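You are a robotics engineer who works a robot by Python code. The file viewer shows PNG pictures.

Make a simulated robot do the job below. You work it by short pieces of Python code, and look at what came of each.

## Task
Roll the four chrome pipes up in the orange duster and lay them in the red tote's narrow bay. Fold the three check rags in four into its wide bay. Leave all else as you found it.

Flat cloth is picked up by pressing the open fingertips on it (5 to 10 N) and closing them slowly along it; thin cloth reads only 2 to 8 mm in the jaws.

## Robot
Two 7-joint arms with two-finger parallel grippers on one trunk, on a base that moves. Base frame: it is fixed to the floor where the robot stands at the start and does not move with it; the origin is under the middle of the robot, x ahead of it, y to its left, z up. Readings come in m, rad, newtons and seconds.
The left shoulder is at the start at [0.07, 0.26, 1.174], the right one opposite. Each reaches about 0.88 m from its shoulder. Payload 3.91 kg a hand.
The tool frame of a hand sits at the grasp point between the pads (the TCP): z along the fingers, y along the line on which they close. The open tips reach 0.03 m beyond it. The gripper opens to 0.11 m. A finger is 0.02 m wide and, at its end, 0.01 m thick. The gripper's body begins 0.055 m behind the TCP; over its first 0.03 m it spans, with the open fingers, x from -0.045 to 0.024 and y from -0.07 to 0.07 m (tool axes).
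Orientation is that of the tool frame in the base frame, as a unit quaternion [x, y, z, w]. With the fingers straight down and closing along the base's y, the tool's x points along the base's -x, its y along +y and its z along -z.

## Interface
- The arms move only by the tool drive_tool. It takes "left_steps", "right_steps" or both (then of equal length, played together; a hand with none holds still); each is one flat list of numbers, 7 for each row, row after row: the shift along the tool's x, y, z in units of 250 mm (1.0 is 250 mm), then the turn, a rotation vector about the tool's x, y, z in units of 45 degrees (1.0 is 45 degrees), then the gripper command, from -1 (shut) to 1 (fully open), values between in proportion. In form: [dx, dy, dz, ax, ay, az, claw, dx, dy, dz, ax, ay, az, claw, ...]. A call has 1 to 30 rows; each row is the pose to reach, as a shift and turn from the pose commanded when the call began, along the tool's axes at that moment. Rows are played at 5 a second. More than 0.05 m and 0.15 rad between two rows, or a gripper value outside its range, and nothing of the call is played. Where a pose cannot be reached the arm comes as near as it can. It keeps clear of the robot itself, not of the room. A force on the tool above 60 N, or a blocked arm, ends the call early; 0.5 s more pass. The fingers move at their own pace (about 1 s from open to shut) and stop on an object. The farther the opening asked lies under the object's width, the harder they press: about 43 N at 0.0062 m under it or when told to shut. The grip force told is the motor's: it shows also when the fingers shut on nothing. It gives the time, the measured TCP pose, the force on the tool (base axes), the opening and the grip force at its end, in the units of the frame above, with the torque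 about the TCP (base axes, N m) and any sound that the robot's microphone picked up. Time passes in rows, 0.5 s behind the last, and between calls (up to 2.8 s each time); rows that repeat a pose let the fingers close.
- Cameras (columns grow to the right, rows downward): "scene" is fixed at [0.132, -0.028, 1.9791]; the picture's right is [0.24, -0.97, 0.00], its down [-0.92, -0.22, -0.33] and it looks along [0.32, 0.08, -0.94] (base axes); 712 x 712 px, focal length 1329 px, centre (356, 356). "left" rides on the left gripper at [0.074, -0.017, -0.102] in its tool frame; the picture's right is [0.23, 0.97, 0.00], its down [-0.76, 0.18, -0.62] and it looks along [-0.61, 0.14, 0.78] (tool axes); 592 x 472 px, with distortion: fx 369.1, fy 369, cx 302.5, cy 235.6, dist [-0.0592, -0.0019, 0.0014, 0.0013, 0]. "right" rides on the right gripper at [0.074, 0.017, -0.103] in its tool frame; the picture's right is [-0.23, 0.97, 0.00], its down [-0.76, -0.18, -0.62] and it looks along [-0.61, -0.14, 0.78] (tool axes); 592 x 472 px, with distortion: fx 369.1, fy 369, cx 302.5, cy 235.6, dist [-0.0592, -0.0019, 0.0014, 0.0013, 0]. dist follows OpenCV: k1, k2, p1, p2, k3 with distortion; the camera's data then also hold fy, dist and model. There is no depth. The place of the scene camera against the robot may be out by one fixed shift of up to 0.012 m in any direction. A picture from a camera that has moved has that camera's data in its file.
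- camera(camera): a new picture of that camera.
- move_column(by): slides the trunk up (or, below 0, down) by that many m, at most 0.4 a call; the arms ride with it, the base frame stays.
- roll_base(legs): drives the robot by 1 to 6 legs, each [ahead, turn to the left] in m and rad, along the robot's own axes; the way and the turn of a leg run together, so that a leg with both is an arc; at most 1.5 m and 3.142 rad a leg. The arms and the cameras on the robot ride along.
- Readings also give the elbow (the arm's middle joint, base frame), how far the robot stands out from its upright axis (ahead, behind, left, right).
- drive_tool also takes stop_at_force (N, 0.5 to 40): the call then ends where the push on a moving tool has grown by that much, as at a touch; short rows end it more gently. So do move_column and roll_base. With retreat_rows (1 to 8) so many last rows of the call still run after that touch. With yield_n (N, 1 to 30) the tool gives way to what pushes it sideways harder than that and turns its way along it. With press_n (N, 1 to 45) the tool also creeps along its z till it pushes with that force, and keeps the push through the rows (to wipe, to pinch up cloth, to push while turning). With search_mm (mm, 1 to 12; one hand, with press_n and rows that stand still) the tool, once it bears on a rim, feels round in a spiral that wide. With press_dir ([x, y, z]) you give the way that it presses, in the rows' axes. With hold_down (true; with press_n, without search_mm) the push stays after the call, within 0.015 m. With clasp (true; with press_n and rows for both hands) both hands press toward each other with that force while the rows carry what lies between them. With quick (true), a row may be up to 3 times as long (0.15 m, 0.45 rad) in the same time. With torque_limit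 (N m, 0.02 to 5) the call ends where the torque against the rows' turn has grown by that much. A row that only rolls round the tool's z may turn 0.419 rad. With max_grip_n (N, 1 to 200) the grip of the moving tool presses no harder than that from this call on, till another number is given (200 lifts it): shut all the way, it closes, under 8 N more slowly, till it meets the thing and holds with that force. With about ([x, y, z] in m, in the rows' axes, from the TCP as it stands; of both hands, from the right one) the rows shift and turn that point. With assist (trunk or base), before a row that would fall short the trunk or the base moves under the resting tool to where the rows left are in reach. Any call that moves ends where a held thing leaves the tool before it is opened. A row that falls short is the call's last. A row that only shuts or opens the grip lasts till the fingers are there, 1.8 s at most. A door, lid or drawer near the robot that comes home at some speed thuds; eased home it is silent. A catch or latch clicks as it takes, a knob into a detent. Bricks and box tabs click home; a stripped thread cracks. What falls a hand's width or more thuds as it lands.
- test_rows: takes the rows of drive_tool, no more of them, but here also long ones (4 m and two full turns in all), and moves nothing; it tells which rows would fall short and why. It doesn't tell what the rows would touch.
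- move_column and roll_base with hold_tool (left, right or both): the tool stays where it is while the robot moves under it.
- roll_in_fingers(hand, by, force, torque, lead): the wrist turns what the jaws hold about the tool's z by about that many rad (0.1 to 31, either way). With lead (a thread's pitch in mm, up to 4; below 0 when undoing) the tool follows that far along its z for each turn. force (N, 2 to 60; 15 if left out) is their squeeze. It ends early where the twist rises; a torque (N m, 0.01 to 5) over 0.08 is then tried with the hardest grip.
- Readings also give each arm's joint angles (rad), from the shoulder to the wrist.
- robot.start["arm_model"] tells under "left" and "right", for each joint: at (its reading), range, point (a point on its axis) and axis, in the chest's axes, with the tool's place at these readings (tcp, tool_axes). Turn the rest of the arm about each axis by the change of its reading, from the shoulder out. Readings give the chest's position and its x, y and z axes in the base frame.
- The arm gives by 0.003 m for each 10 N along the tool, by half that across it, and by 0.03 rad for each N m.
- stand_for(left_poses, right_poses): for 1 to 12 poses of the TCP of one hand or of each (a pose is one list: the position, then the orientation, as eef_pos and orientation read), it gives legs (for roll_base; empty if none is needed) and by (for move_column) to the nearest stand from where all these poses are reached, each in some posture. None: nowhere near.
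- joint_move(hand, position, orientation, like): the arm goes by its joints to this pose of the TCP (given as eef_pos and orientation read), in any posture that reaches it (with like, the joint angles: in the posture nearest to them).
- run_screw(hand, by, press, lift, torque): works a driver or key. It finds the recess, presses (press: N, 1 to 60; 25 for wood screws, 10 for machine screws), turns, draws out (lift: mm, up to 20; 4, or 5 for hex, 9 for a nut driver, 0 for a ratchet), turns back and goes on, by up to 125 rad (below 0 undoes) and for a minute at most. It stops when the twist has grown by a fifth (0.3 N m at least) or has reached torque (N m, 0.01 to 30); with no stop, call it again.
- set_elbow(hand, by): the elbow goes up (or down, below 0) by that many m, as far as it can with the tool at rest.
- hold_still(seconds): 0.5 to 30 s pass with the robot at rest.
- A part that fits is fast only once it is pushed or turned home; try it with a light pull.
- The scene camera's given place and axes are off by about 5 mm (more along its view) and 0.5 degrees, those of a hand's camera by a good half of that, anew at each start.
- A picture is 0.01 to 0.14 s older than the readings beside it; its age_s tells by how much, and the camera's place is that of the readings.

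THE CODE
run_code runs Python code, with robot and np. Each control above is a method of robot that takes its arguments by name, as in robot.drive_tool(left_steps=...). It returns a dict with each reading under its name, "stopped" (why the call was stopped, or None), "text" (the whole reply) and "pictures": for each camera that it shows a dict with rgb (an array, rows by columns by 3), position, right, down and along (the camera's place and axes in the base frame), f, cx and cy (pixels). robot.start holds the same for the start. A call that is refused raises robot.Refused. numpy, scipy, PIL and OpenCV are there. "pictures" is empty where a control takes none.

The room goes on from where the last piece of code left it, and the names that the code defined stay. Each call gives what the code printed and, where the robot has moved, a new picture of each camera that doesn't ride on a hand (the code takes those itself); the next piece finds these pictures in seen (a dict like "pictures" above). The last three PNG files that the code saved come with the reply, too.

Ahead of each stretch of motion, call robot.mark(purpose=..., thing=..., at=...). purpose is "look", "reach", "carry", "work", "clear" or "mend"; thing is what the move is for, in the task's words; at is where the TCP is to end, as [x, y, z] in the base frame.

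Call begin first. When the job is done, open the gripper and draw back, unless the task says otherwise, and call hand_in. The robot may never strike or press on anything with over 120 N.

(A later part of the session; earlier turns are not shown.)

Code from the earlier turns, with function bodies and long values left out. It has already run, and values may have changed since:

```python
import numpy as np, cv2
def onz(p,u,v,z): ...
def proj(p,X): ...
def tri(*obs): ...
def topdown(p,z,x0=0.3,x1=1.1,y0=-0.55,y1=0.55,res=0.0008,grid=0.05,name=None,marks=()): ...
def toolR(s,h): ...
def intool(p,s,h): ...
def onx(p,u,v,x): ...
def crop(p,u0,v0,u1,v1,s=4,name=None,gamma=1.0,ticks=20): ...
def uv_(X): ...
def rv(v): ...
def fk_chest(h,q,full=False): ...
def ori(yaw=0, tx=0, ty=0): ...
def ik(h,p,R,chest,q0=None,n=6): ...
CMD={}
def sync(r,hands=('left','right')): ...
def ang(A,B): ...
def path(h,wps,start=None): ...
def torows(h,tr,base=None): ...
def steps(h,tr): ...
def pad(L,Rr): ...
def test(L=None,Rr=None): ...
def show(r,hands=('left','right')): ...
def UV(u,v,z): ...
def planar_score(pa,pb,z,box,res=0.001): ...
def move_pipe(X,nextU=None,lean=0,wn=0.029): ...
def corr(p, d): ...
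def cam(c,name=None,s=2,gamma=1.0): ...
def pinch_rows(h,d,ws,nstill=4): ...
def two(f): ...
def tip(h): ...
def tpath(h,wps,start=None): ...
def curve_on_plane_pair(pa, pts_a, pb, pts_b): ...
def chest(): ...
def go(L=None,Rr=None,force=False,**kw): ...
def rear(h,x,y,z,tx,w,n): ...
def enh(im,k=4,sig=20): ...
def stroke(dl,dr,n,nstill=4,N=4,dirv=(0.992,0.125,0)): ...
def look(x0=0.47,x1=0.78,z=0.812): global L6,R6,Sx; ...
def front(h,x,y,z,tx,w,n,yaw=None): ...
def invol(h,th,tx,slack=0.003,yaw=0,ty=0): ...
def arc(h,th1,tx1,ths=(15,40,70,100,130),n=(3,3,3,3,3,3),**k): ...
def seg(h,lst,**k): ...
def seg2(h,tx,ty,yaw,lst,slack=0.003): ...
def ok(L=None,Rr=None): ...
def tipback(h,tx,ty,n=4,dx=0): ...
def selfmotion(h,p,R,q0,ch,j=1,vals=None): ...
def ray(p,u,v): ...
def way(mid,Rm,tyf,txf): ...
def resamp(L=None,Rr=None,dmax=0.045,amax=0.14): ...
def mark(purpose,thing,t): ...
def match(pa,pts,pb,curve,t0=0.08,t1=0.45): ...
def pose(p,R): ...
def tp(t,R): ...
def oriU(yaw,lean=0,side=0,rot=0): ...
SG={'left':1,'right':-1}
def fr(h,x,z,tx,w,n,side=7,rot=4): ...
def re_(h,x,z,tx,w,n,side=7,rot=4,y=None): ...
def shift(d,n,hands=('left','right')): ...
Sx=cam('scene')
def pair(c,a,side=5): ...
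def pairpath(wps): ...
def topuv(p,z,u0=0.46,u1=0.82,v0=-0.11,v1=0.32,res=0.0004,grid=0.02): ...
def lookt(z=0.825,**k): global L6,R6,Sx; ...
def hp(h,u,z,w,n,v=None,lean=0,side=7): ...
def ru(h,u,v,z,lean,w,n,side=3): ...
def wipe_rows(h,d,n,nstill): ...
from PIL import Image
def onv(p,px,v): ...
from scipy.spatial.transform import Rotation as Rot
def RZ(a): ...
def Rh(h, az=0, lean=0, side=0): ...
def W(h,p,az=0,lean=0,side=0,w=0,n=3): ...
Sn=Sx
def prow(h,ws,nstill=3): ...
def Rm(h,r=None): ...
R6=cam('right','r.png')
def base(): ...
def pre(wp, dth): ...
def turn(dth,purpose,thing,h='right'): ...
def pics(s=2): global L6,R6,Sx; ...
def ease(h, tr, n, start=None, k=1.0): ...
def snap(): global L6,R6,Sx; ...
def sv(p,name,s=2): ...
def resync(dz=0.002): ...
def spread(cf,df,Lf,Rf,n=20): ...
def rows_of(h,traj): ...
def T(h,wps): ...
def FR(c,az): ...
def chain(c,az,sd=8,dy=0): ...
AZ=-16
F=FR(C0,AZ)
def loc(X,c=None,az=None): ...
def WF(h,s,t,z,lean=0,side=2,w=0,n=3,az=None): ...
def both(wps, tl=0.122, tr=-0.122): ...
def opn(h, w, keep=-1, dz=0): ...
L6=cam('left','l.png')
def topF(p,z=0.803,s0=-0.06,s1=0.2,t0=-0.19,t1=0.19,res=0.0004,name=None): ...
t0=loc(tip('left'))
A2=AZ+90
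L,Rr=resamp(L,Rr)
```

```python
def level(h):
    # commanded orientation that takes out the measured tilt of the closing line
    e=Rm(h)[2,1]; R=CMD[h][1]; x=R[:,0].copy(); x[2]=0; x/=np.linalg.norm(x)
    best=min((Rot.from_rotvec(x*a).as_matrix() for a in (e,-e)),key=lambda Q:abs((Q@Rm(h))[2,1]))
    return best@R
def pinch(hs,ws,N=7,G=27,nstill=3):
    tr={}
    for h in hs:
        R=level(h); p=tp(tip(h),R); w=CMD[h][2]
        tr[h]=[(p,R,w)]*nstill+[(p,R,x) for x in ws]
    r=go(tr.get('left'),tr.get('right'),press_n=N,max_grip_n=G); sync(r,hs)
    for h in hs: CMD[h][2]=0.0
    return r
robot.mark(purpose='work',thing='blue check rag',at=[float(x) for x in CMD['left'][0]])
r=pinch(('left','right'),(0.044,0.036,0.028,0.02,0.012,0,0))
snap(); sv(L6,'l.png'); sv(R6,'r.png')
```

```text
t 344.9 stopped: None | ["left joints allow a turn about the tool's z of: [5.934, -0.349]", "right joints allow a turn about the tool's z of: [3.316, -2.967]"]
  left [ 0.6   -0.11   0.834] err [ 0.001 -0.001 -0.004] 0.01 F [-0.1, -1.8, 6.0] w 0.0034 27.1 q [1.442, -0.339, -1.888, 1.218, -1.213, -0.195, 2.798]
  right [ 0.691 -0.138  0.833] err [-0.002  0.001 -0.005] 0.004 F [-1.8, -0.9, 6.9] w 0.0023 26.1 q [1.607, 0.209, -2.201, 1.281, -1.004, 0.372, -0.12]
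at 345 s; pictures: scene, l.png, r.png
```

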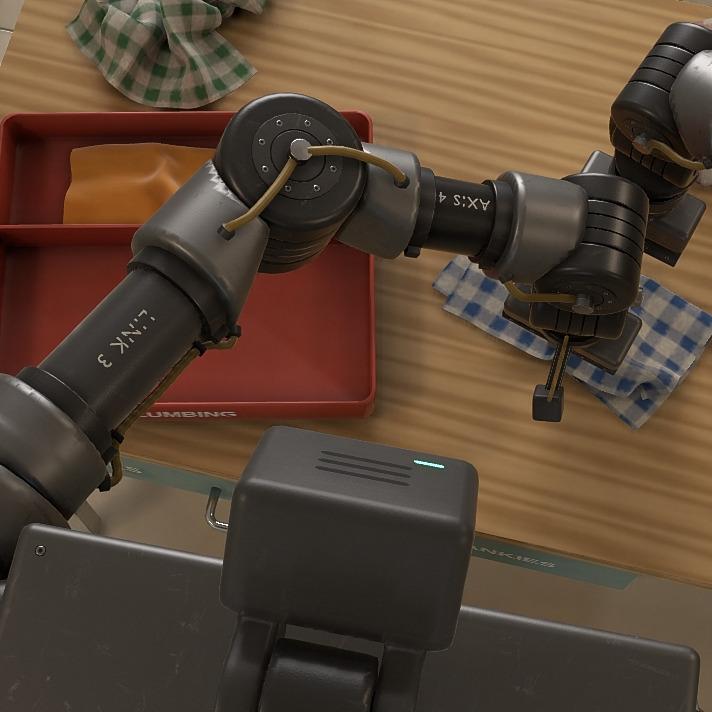

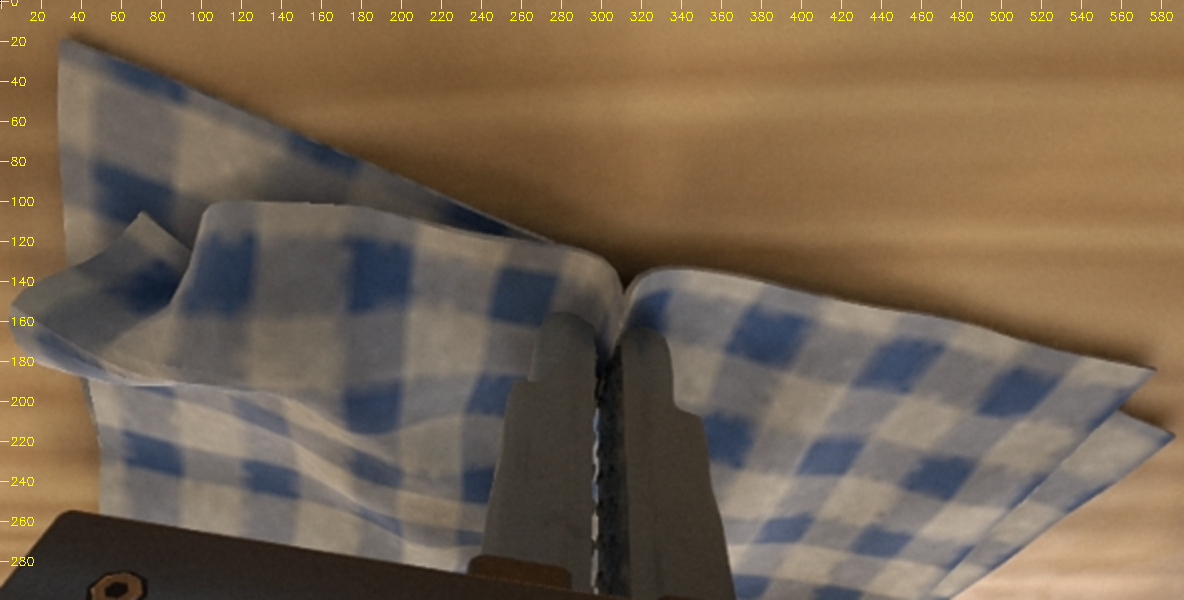

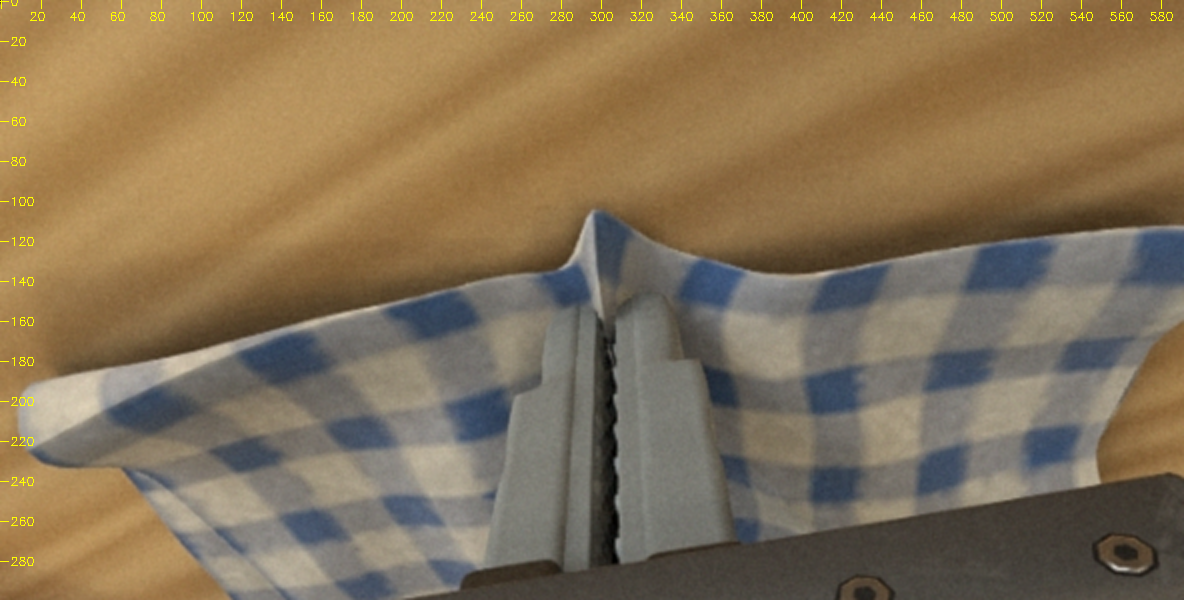

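```python
def pairw(wps,half,side=10,w=0):
    # wps: (centre tip xyz, az, lean, rows)
    out={'left':[],'right':[]}
    a,b=tip('left'),tip('right'); c0=(a+b)/2; d=a-b; az0=np.degrees(np.arctan2(d[1],d[0]))-90
    ln0=np.degrees(np.arcsin(CMD['left'][1][2,1])); off={h:Rh(h,az0,ln0,side).T@CMD[h][1] for h in out}
    prev=np.r_[c0,az0,ln0]; N=sum(x[3] for x in wps); k=0
    for c,az,ln,n in wps:
        cur=np.r_[c,az,ln]
        for i in range(1,n+1):
            k+=1; v=prev+(cur-prev)*i/n; e=np.array([-np.sin(np.radians(v[3])),np.cos(np.radians(v[3])),0])
            for h in out:
                R=Rh(h,v[3],v[4],side)@Rot.from_rotvec(Rot.from_matrix(off[h]).as_rotvec()*max(0,1-k/6)).as_matrix()
                out[h].append((tp(v[:3]+SG[h]*half*e,R),R,w))
        prev=cur
    return out['left'],out['right']
a,b=tip('left'),tip('right'); c=(a+b)/2; HF=np.linalg.norm((a-b)[:2])/2-0.0005; print(a,b,HF)
dth=0.36
def prec(c,az,dth):
    b=base(); o=np.array([b[0],b[1],0]); return o+RZ(-np.degrees(dth))@(np.array(c)-o), az-np.degrees(dth)
ce,aze=prec(UV(0.665,0.193,0.985),14.5,dth); print(ce,aze)
L,Rr=pairw([(c+[0,0,0.03],74,0,2),(c+[0,0,0.13],70,0,4),((c+ce)/2*[1,1,0]+[0,0,0.985],35,3,6),(ce,aze,6,6)],HF)
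L=ease('left',L,21,k=0.5); Rr=ease('right',Rr,21,k=0.5)
print(ok(L,Rr),steps('left',L),steps('right',Rr))
```

```text
[ 0.605 -0.111  0.804] [ 0.686 -0.137  0.804] 0.041929601105051735
[0.693 0.156 0.985] -6.126480624709636
(True, 'every row is in reach') (np.float64(0.0342), np.float64(0.125)) (np.float64(0.025), np.float64(0.125))
at 345 s; pictures: scene
```

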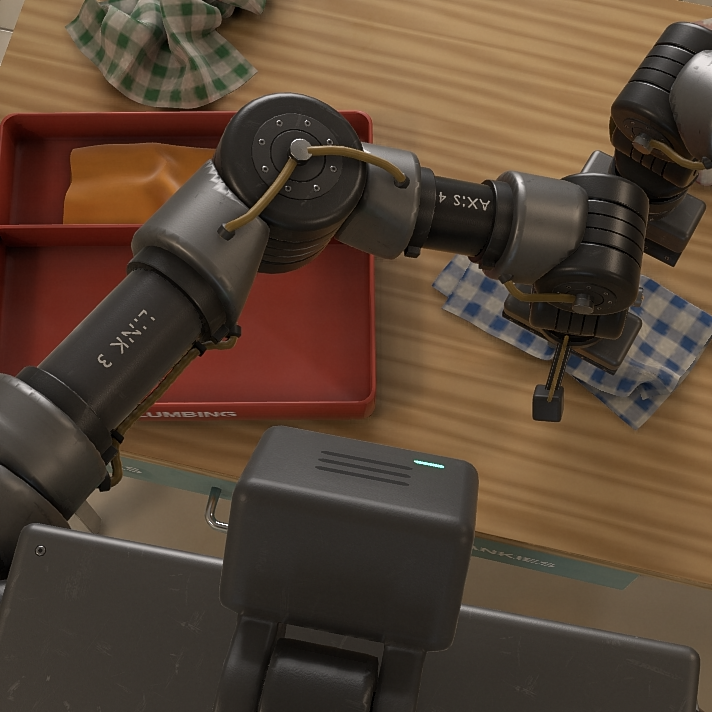

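```python
ce,aze=prec(UV(0.665,0.187,0.985),14.5,dth)
L,Rr=pairw([(c+[0,0,0.03],74,0,2),(c+[0,0,0.13],70,0,4),((c+ce)/2*[1,1,0]+[0,0,0.985],35,3,6),(ce,aze,6,6)],HF)
L=ease('left',L,21,k=0.5); Rr=ease('right',Rr,21,k=0.5)
mark('carry','blue check rag',L)
r=go(L,Rr)
if r['stopped'] is None and r['left_width']>0.0015 and r['right_width']>0.0015:
    r=turn(dth,'carry','blue check rag','left'); resync()
snap(); sv(L6,'l.png'); sv(R6,'r.png')
print(uv_(tip('left')),uv_(tip('right')))
```

```text
t 349.7 stopped: None | ["left joints allow a turn about the tool's z of: [4.189, -2.094]", "right joints allow a turn about the tool's z of: [1.571, -5.061]"]
  left [0.695 0.199 1.011] err [ 0.     0.002 -0.004] 0.009 F [-1.0, -0.7, -0.5] w 0.0034 26.4 q [1.906, 0.442, -1.998, 1.611, -1.068, 0.3, 1.042]
  right [0.686 0.104 1.011] err [ 0.002  0.    -0.003] 0.009 F [0.4, 1.2, -0.1] w 0.0022 25.8 q [1.798, -0.141, -1.794, 1.211, -1.225, 0.209, 1.555]
t 352.0 stopped: None | []
  left [0.585 0.389 1.011] err [ 0.001  0.006 -0.004] 0.007 F [-0.7, -0.6, -0.9] w 0.0034 26.2 q [1.908, 0.438, -1.998, 1.611, -1.07, 0.297, 1.042]
  right [0.61  0.297 1.011] err [ 0.003  0.005 -0.003] 0.007 F [-0.4, 1.3, -0.1] w 0.0022 25.7 q [1.798, -0.141, -1.792, 1.213, -1.227, 0.206, 1.559]
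[ 0.121 -0.007  0.42 ]
[0.664 0.233 0.983] [0.666 0.148 0.984]
at 354 s; pictures: scene, l.png, r.png
```

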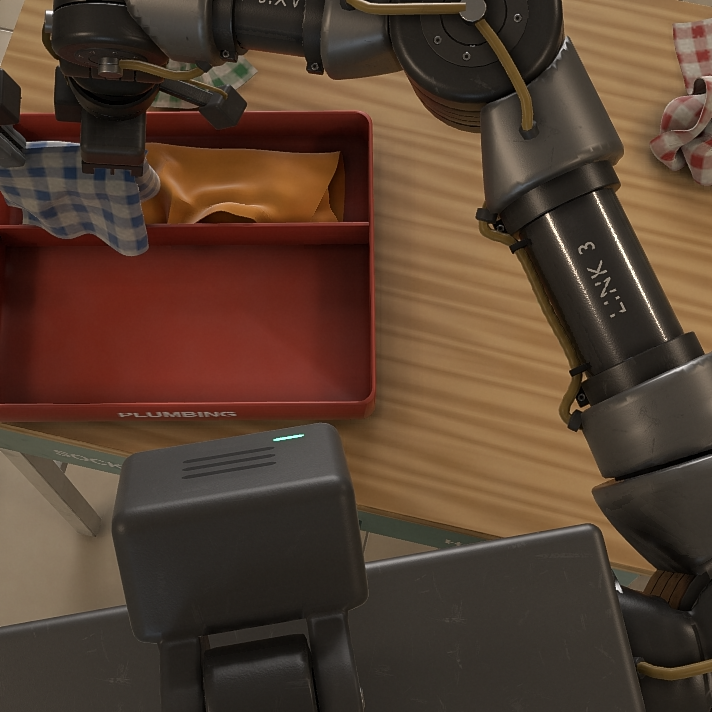

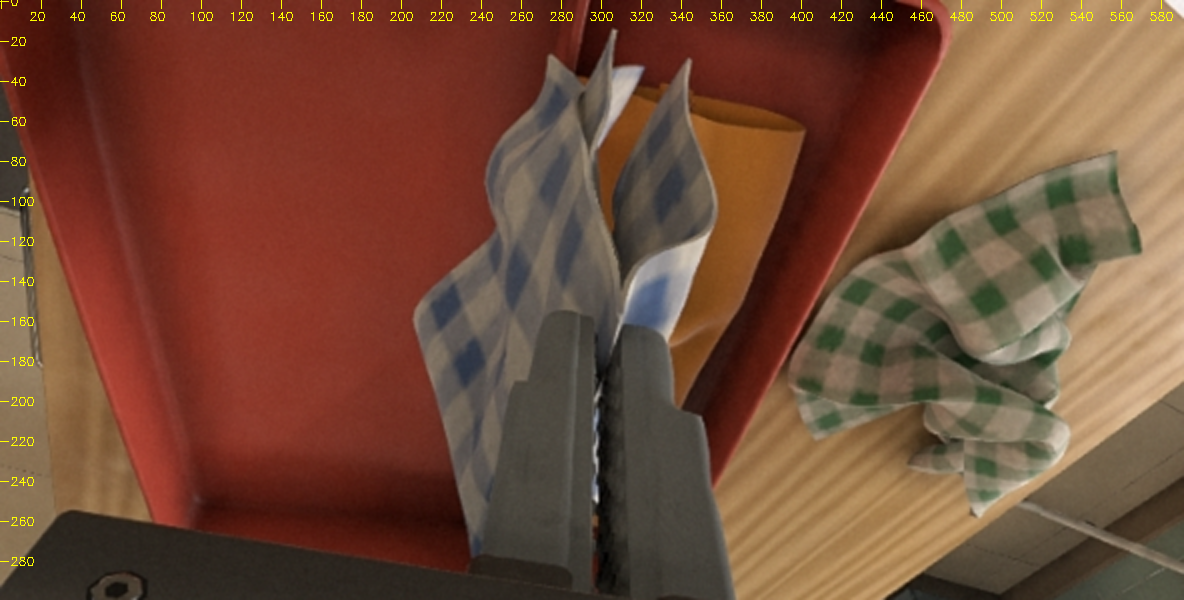

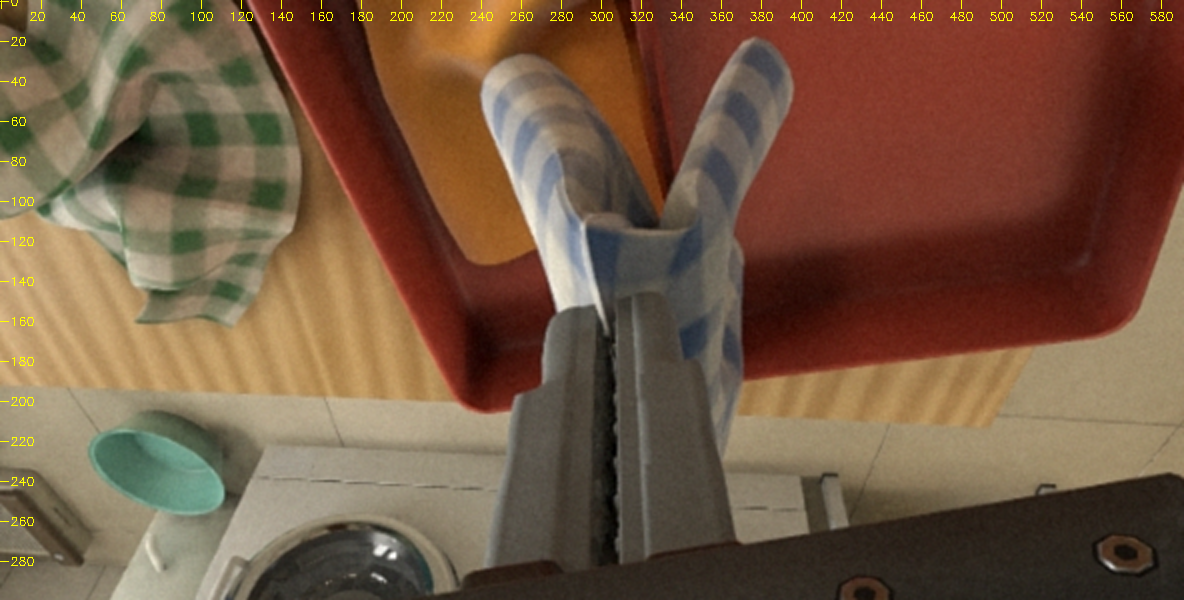

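```python
for a,b in [((R6,378,19),(Sx,140,254)),((R6,378,19),(L6,206,160)),((R6,260,27),(Sx,155,198))]:
    X,e=tri(a,b); print(uv_(X),e)
for nm,p,px,z in [('near rim',L6,(17,100),0.85),('near rim',L6,(72,255),0.85),('near floor',L6,(60,100),0.804),('near floor',R6,(535,130),0.804),('near rim',R6,(572,150),0.85),('left floor',R6,(450,140),0.804),('left rim',R6,(450,179),0.85),('div',R6,(318,20),0.85),('div',L6,(287,10),0.85)]:
    print(nm,uv_(onz(p,*px,z)))
for px in [(275,27),(307,15),(321,33),(344,29)]:
    print([uv_(onz(L6,*px,z)) for z in (0.86,0.875,0.89)])
```

```text
[0.624 0.143 0.842] [0.0003, 0.0003]
[0.621 0.137 0.858] [0.0043, 0.0043]
[0.709 0.144 0.794] [0.0043, 0.0043]
near rim [0.48 0.16 0.85]
near rim [ 0.483 -0.022  0.85 ]
near floor [0.488 0.135 0.804]
near floor [0.489 0.273 0.804]
near rim [0.479 0.262 0.85 ]
left floor [0.564 0.273 0.804]
left rim [0.573 0.279 0.85 ]
div [0.661 0.133 0.85 ]
div [0.657 0.255 0.85 ]
[array([0.651, 0.247, 0.86 ]), array([0.65 , 0.252, 0.875]), array([0.649, 0.257, 0.89 ])]
[array([0.668, 0.258, 0.86 ]), array([0.666, 0.262, 0.875]), array([0.664, 0.266, 0.89 ])]
[array([0.679, 0.249, 0.86 ]), array([0.676, 0.254, 0.875]), array([0.673, 0.259, 0.89 ])]
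[array([0.692, 0.255, 0.86 ]), array([0.688, 0.26 , 0.875]), array([0.685, 0.264, 0.89 ])]
at 354 s; pictures: none, as the robot has not moved
```

```python
a,b=tip('left'),tip('right'); HF=np.linalg.norm((a-b)[:2])/2-0.0005; v=0.187
L,Rr=pairw([(UV(0.714,v,0.978),14.5,12,3),(UV(0.708,v,0.958),14.5,12,2),(UV(0.655,v,0.95),14.5,10,3),(UV(0.61,v,0.905),14.5,8,3),(UV(0.57,v,0.86),14.5,8,3),(UV(0.54,v,0.83),14.5,8,2),(UV(0.522,v,0.816),14.5,8,2)],HF)
print(ok(L,Rr),steps('left',L),steps('right',Rr))
```

```text
(True, 'every row is in reach') (np.float64(0.0212), np.float64(0.036)) (np.float64(0.0212), np.float64(0.037))
at 354 s; pictures: scene
```

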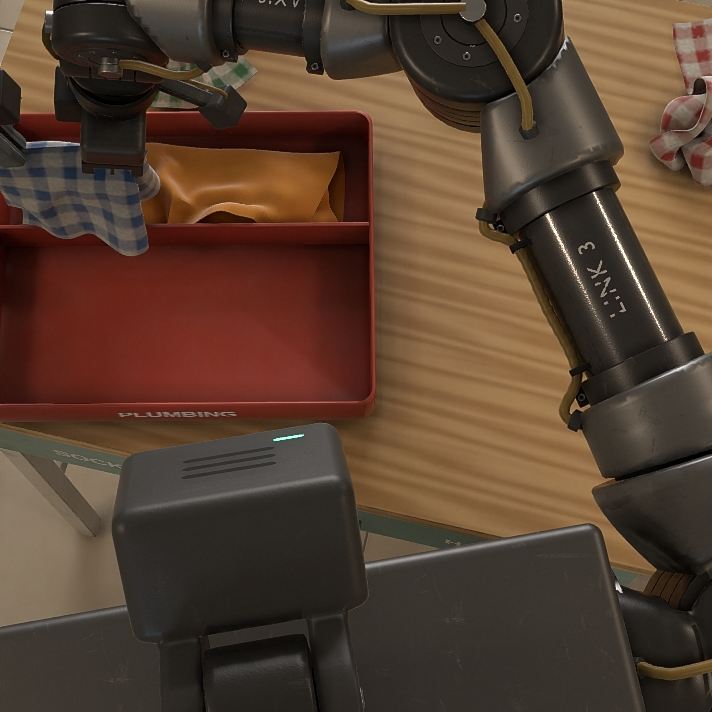

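```python
mark('carry','blue check rag',L)
r=go(L[:11],Rr[:11])
snap(); sv(L6,'l.png'); sv(R6,'r.png')
```

```text
t 356.6 stopped: None | ["left joints allow a turn about the tool's z of: [4.189, -1.92]", "right joints allow a turn about the tool's z of: [1.396, -3.84]"]
  left [0.532 0.371 0.932] err [ 0.001 -0.001 -0.002] 0.005 F [-0.6, -0.5, -0.7] w 0.0034 26.6 q [1.778, 0.525, -2.021, 1.859, -0.979, 0.024, 1.14]
  right [0.556 0.279 0.932] err [-0.    -0.001 -0.003] 0.005 F [-0.1, 0.6, -0.3] w 0.0022 26.0 q [1.663, -0.129, -1.819, 1.466, -1.176, -0.056, 1.761]
at 359 s; pictures: scene, l.png, r.png
```

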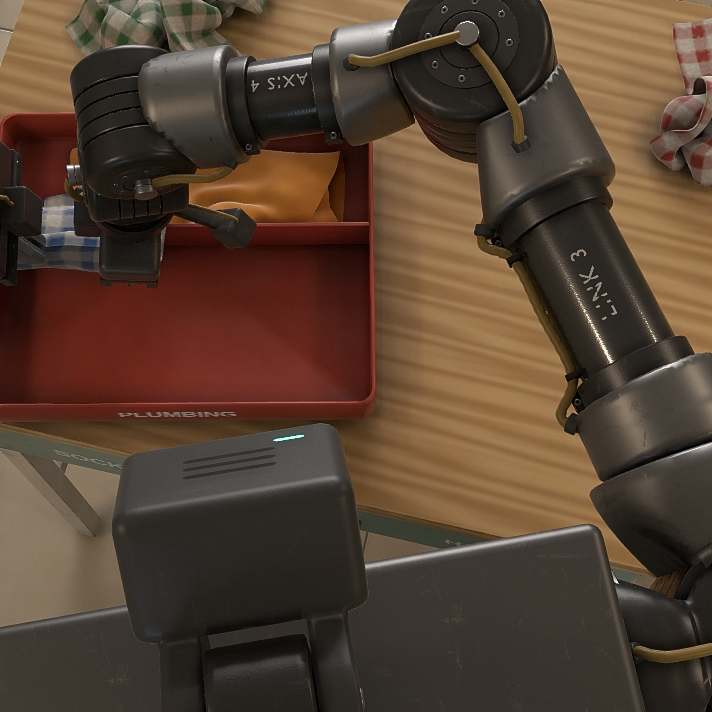

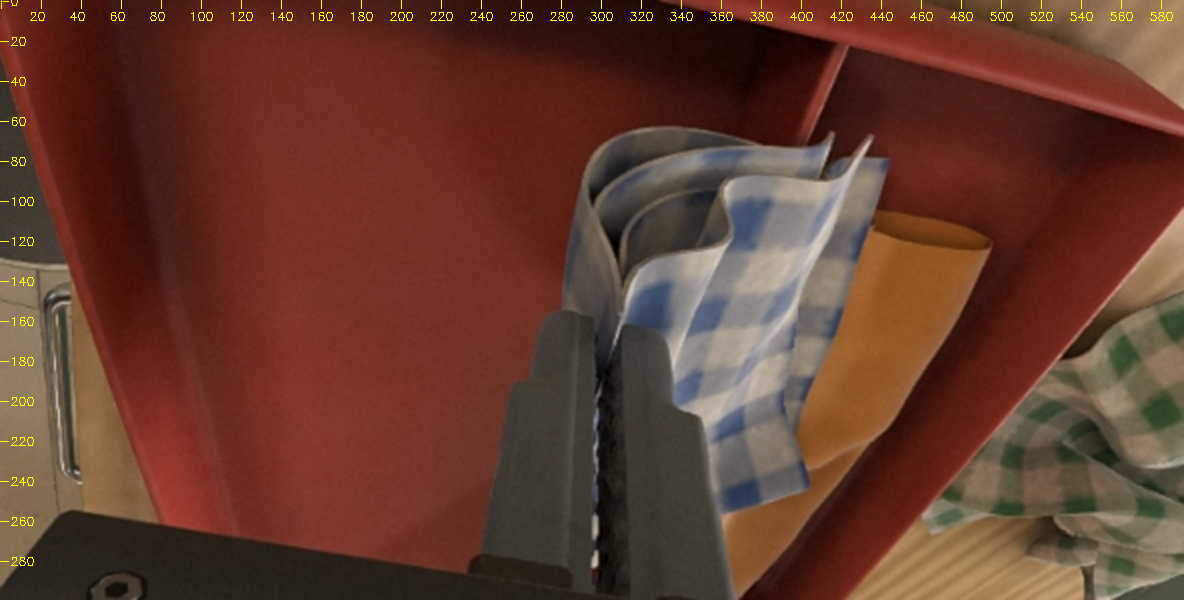

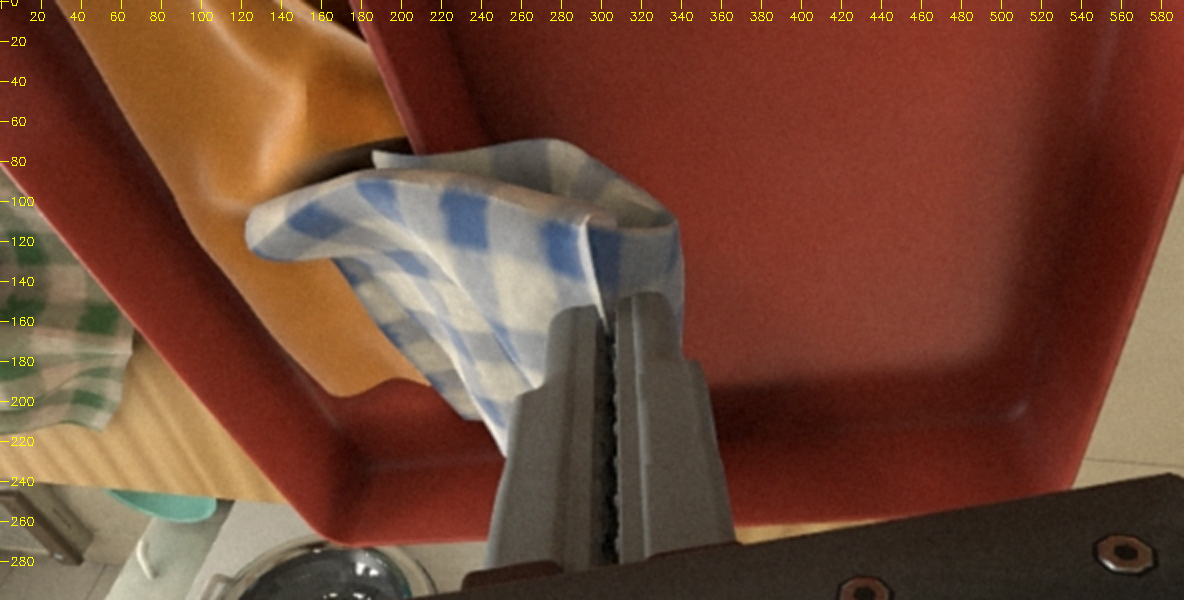

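```python
L,Rr=pairw([(UV(0.585,v,0.868),14.5,8,3),(UV(0.556,v,0.836),14.5,8,3),(UV(0.536,v,0.82),14.5,8,2),(UV(0.52,v,0.816),14.5,8,2)],HF)
mark('carry','blue check rag',L)
r=go(L,Rr)
snap(); sv(L6,'l.png'); sv(R6,'r.png')
```

```text
t 362.0 stopped: None | ["left joints allow a turn about the tool's z of: [4.189, -1.745]", "right joints allow a turn about the tool's z of: [1.047, -5.236]"]
  left [0.445 0.349 0.844] err [ 0.    -0.002 -0.001] 0.003 F [0.0, -0.8, 0.9] w 0.0034 26.7 q [1.595, 0.6, -2.098, 2.087, -0.89, -0.298, 1.192]
  right [0.468 0.259 0.844] err [-0.    -0.    -0.002] 0.007 F [-0.1, 0.8, 1.2] w 0.0023 26.4 q [1.494, -0.206, -1.909, 1.618, -1.143, -0.291, 1.96]
at 362 s; pictures: scene, l.png, r.png
```

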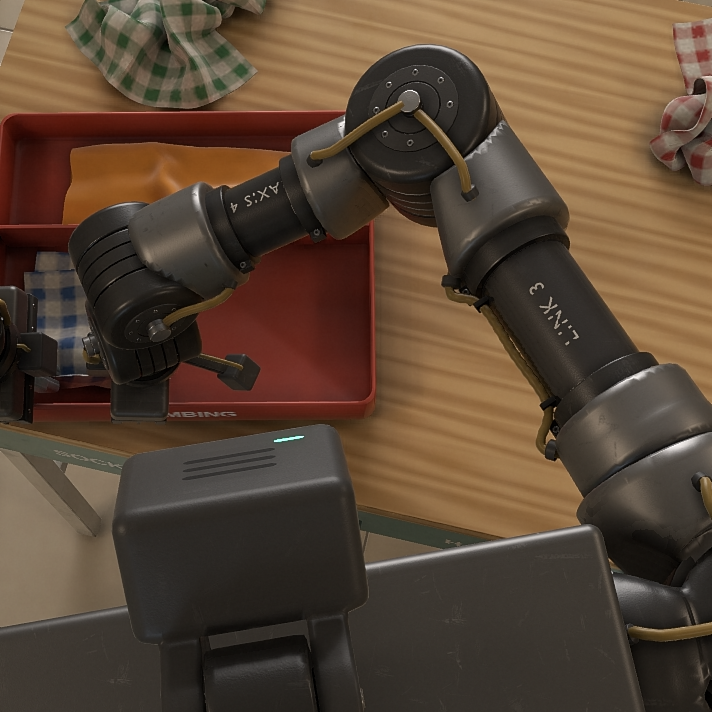

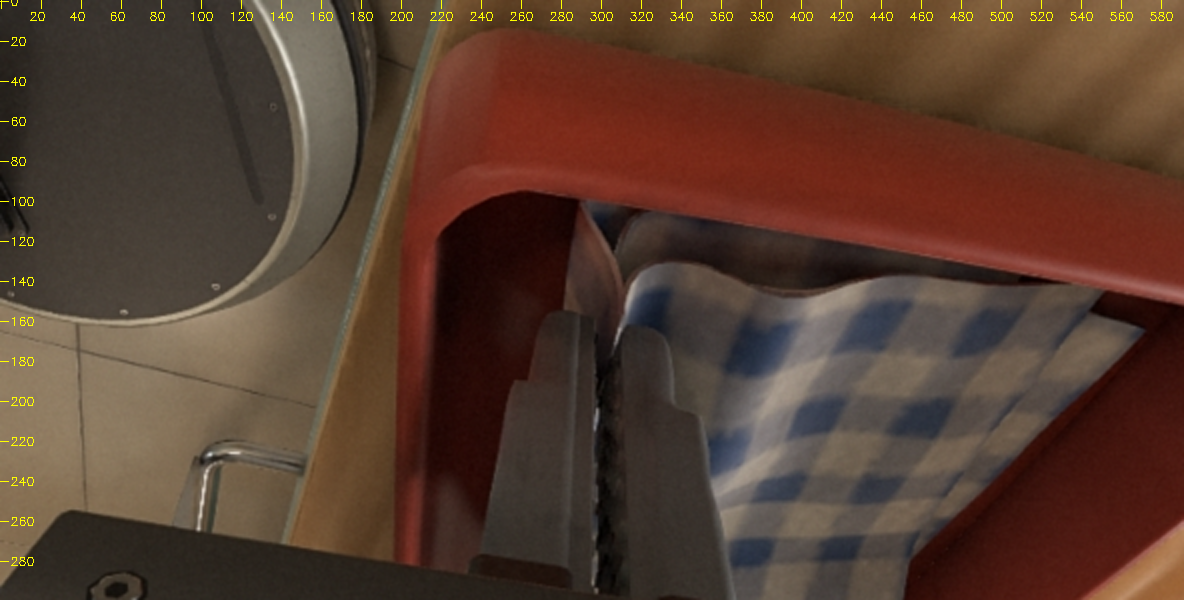

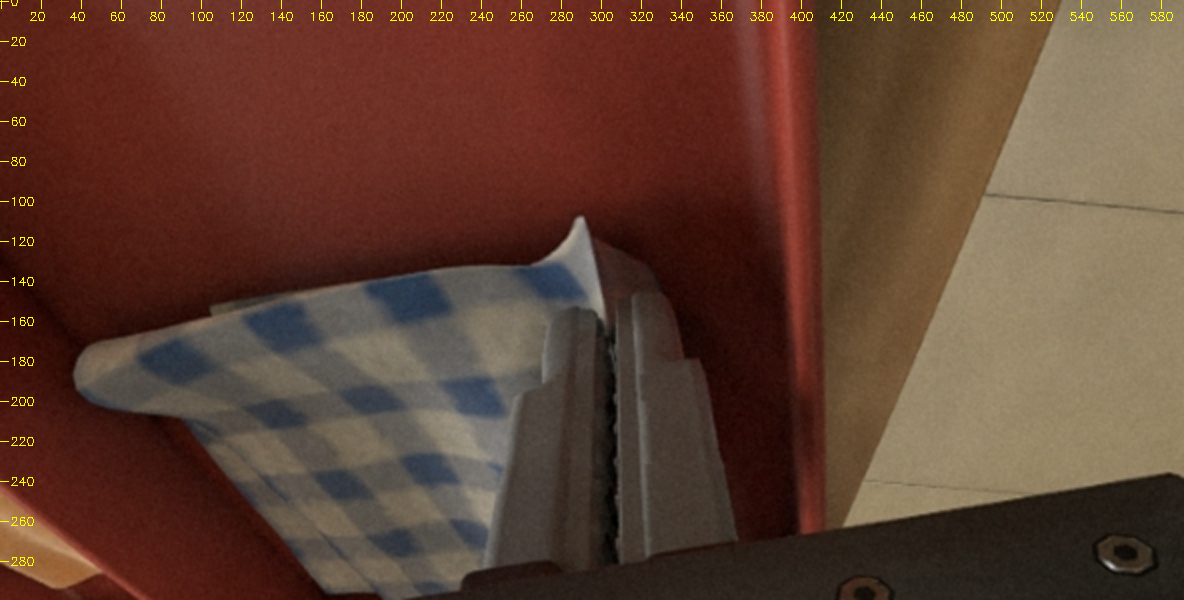

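```python
def release(w=0.014,keep=1,dz=0.004,up=0.075):
    out={}
    for h in ('left','right'):
        o=opn(h,w,keep,dz); p,R,_=o
        out[h]=[o,o]+[(p+[0,0,up*x],R,w) for x in (0.15,0.4,0.7,1.0)]
    return out['left'],out['right']
L,Rr=release()
mark('clear','blue check rag',L)
r=go(L,Rr)
snap(); sv(L6,'l.png'); sv(R6,'r.png')
```

```text
t 363.6 stopped: None | ["left joints allow a turn about the tool's z of: [4.363, -1.571]", "right joints allow a turn about the tool's z of: [0.873, -4.189]"]
  left [0.438 0.348 0.921] err [-0.    -0.001 -0.002] 0.003 F [-0.5, -0.3, -1.1] w 0.0144 0.1 q [1.784, 0.627, -2.058, 2.227, -0.981, -0.176, 1.34]
  right [0.462 0.257 0.921] err [ 0.001 -0.001 -0.002] 0.007 F [-0.4, 0.1, 0.2] w 0.0142 0.0 q [1.632, -0.194, -1.78, 1.737, -1.26, -0.19, 2.079]
at 364 s; pictures: scene, l.png, r.png
```

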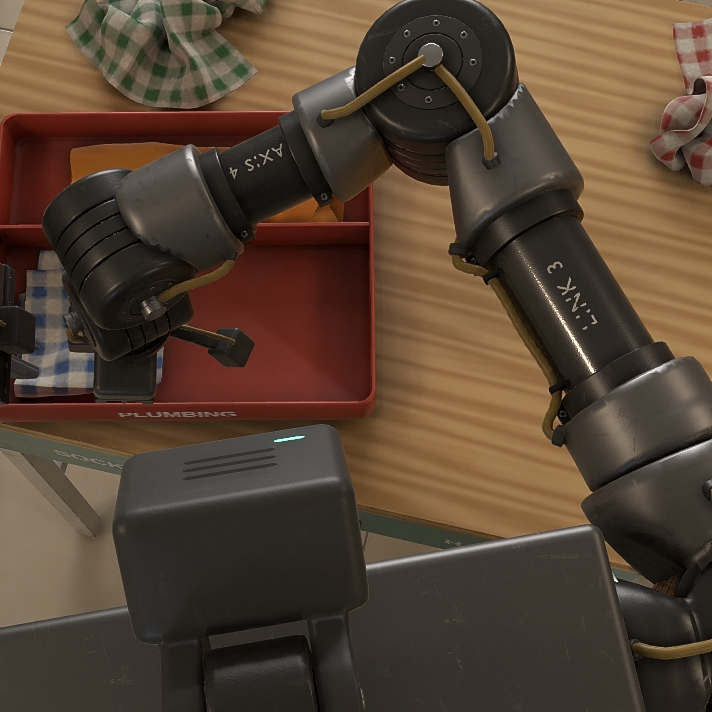

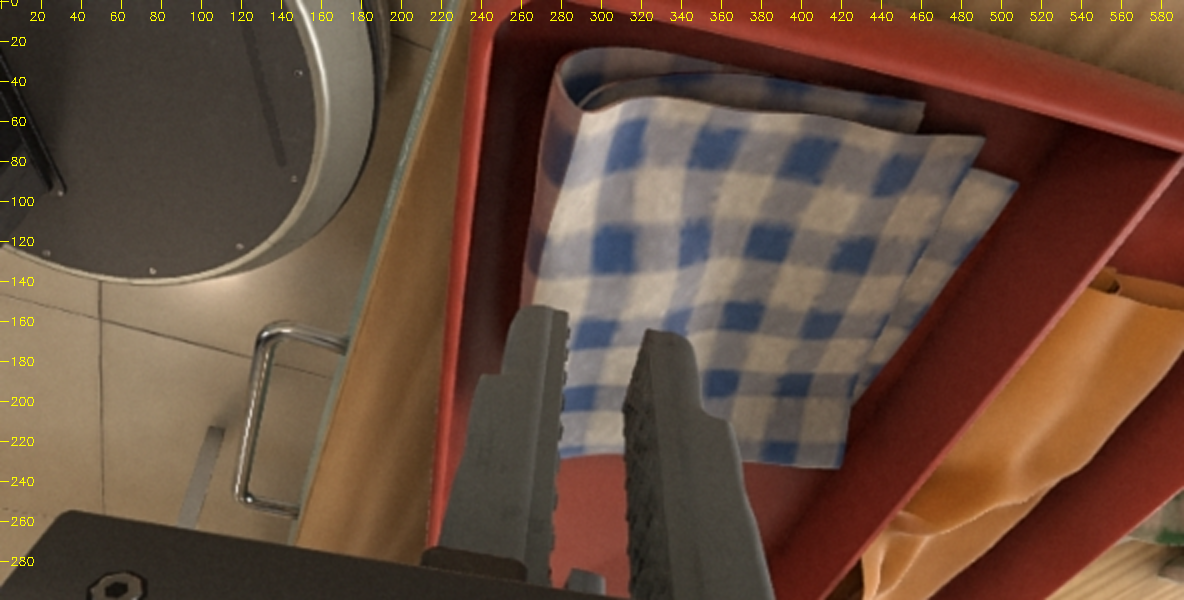

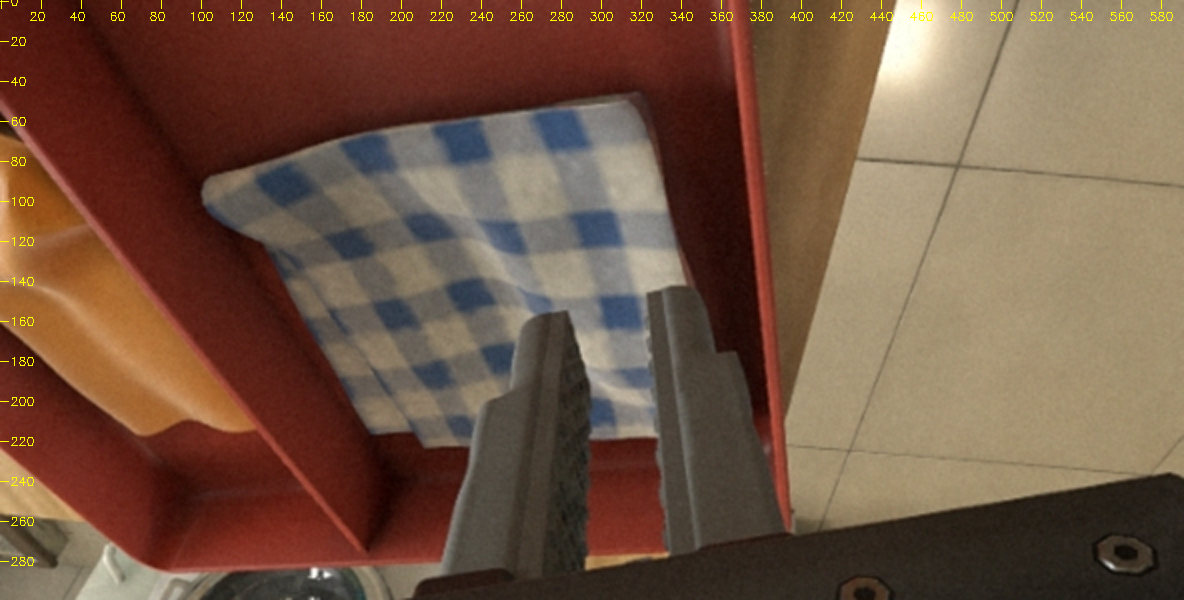

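```python
crop(Sx,630,0,712,200,6,'b.png',0.8)
print([onz(Sx,*p,z) for p,z in [((673,23),0.801),((686,93),0.803),((650,145),0.82),((676,170),0.81)]])
for k in ('L7','R7','S7','GL','GR','GS','Sn'): print(k,np.round(globals()[k]['position'],2))
```

```text
[array([ 0.968, -0.159,  0.801]), array([ 0.889, -0.185,  0.803]), array([ 0.812, -0.158,  0.82 ]), array([ 0.796, -0.188,  0.81 ])]
L7 [0.6  0.17 1.  ]
R7 [ 0.57 -0.26  1.32]
S7 [ 0.13 -0.03  1.98]
GL [0.63 0.42 1.08]
GR [0.71 0.12 1.08]
GS [ 0.14 -0.03  1.98]
Sn [ 0.14 -0.03  1.98]
at 364 s; pictures: b.png
```

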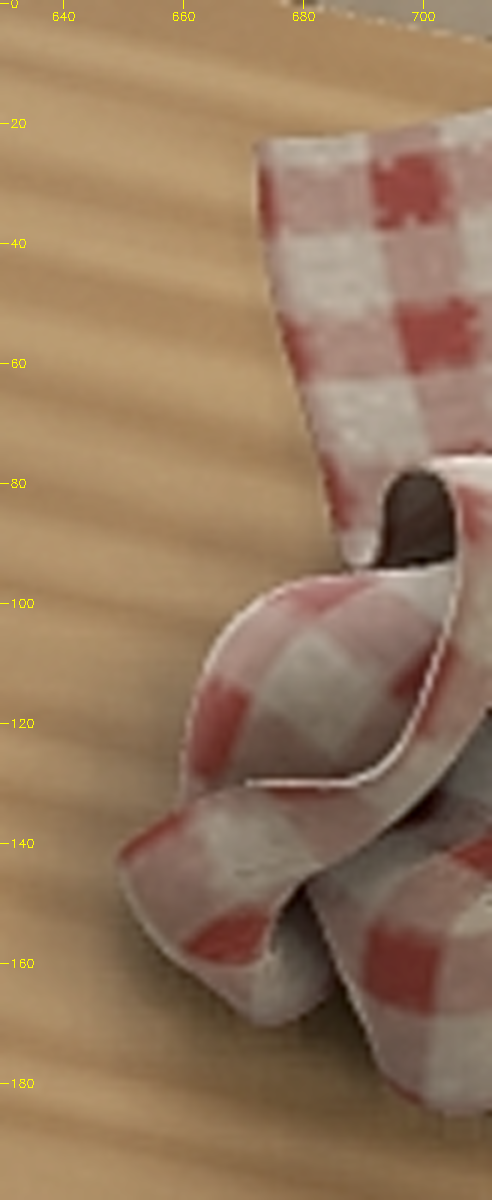

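```python
Rr=tpath('right',[W('right',[0.56,0.13,0.94],10,10,6,0.03,4),W('right',[0.70,-0.06,0.95],-5,14,2,0.03,6),W('right',[0.765,-0.15,0.915],-15,18,0,0.03,4)])
L=tpath('left',[W('left',[0.48,0.30,0.98],14,6,25,0.04,5),W('left',[0.58,0.22,1.03],16,0,60,0.045,9)])
L=ease('left',L,16,k=0.4); Rr=ease('right',Rr,16,k=0.4)
print(ok(L,Rr),steps('left',L),steps('right',Rr))
mark('reach','red check rag',Rr)
r=go(L,Rr)
snap(); sv(L6,'l.png'); sv(R6,'r.png')
```

```text
(True, 'every row is in reach') (np.float64(0.0209), np.float64(0.094)) (np.float64(0.046), np.float64(0.06))
t 367.5 stopped: None | ["left joints allow a turn about the tool's z of: [4.538, -1.92]", "right joints allow a turn about the tool's z of: [1.222, -4.712]"]
  left [0.574 0.244 1.043] err [ 0.001 -0.001 -0.002] 0.006 F [-0.8, -0.2, -0.4] w 0.0445 0.0 q [1.585, 0.642, -1.737, 1.794, -0.454, 0.464, 1.239]
  right [ 0.756 -0.149  0.941] err [-0.    -0.001 -0.002] 0.003 F [-0.3, 0.2, 0.3] w 0.0293 0.1 q [1.861, 0.82, -2.124, 1.944, -1.244, -0.246, 1.766]
at 367 s; pictures: scene, l.png, r.png
```

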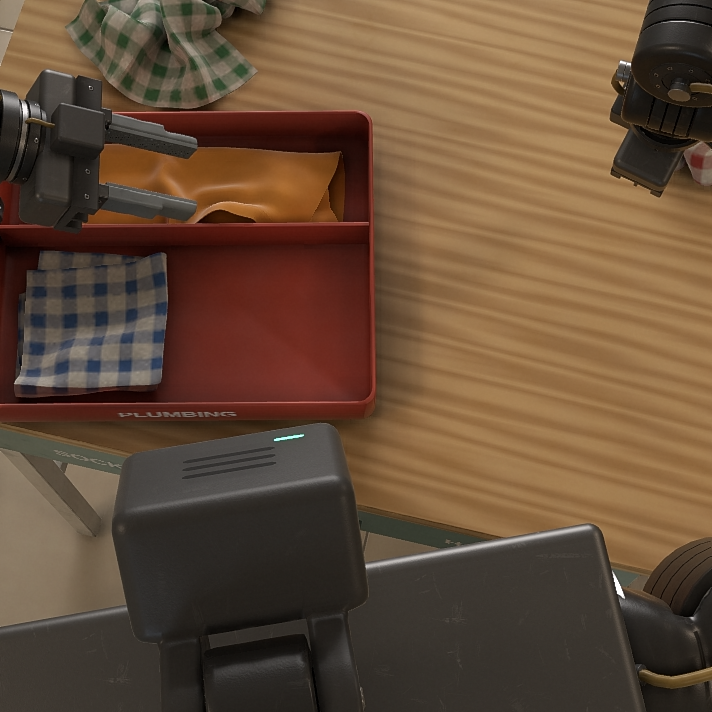

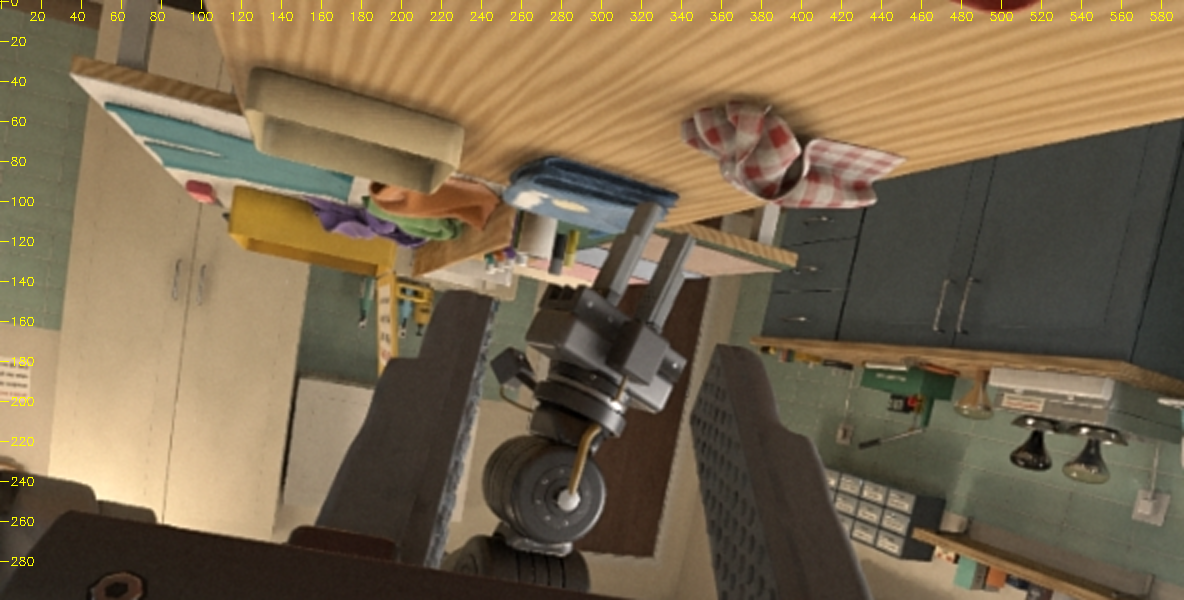

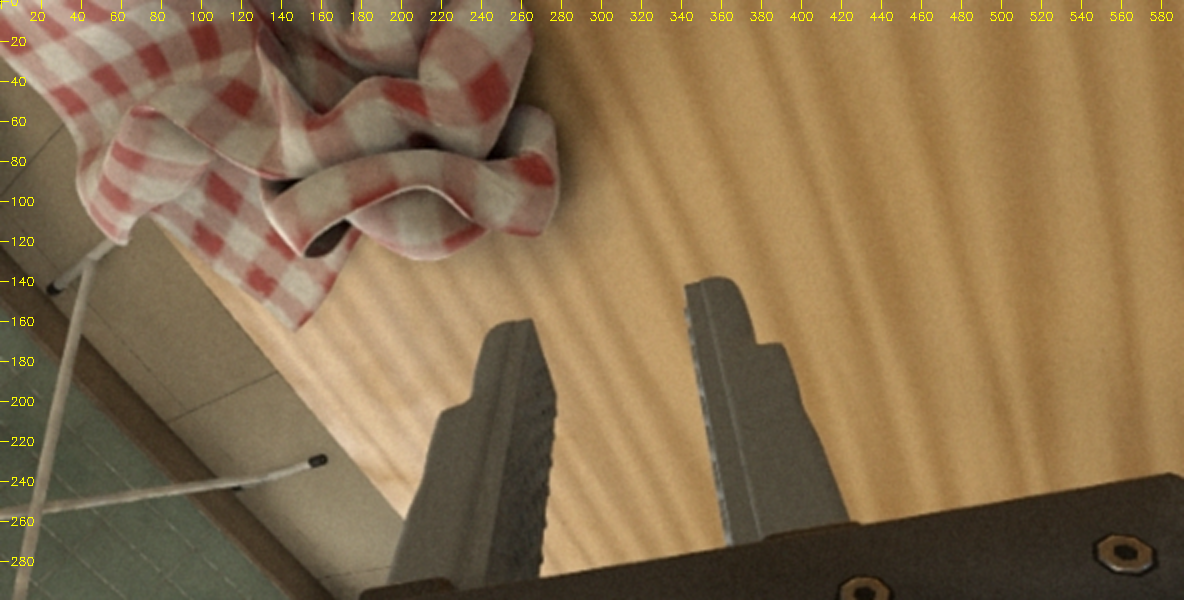

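```python
crop(R6,110,0,300,150,6,'r.png',0.9); crop(L6,325,35,465,115,8,'l.png',0.9)
print(tri((R6,268,117),(Sn,649,143)),tri((R6,148,163),(Sn,673,23)),tri((R6,233,108),(Sn,668,131)),tri((R6,262,83),(Sn,670,156)))
```

```text
(array([ 0.829, -0.153,  0.807]), [0.0003, 0.0003]) (array([ 0.987, -0.155,  0.786]), [0.0015, 0.0015]) (array([ 0.846, -0.17 ,  0.811]), [0.0012, 0.0012]) (array([ 0.819, -0.176,  0.81 ]), [0.0001, 0.0001])
at 367 s; pictures: r.png, l.png
```

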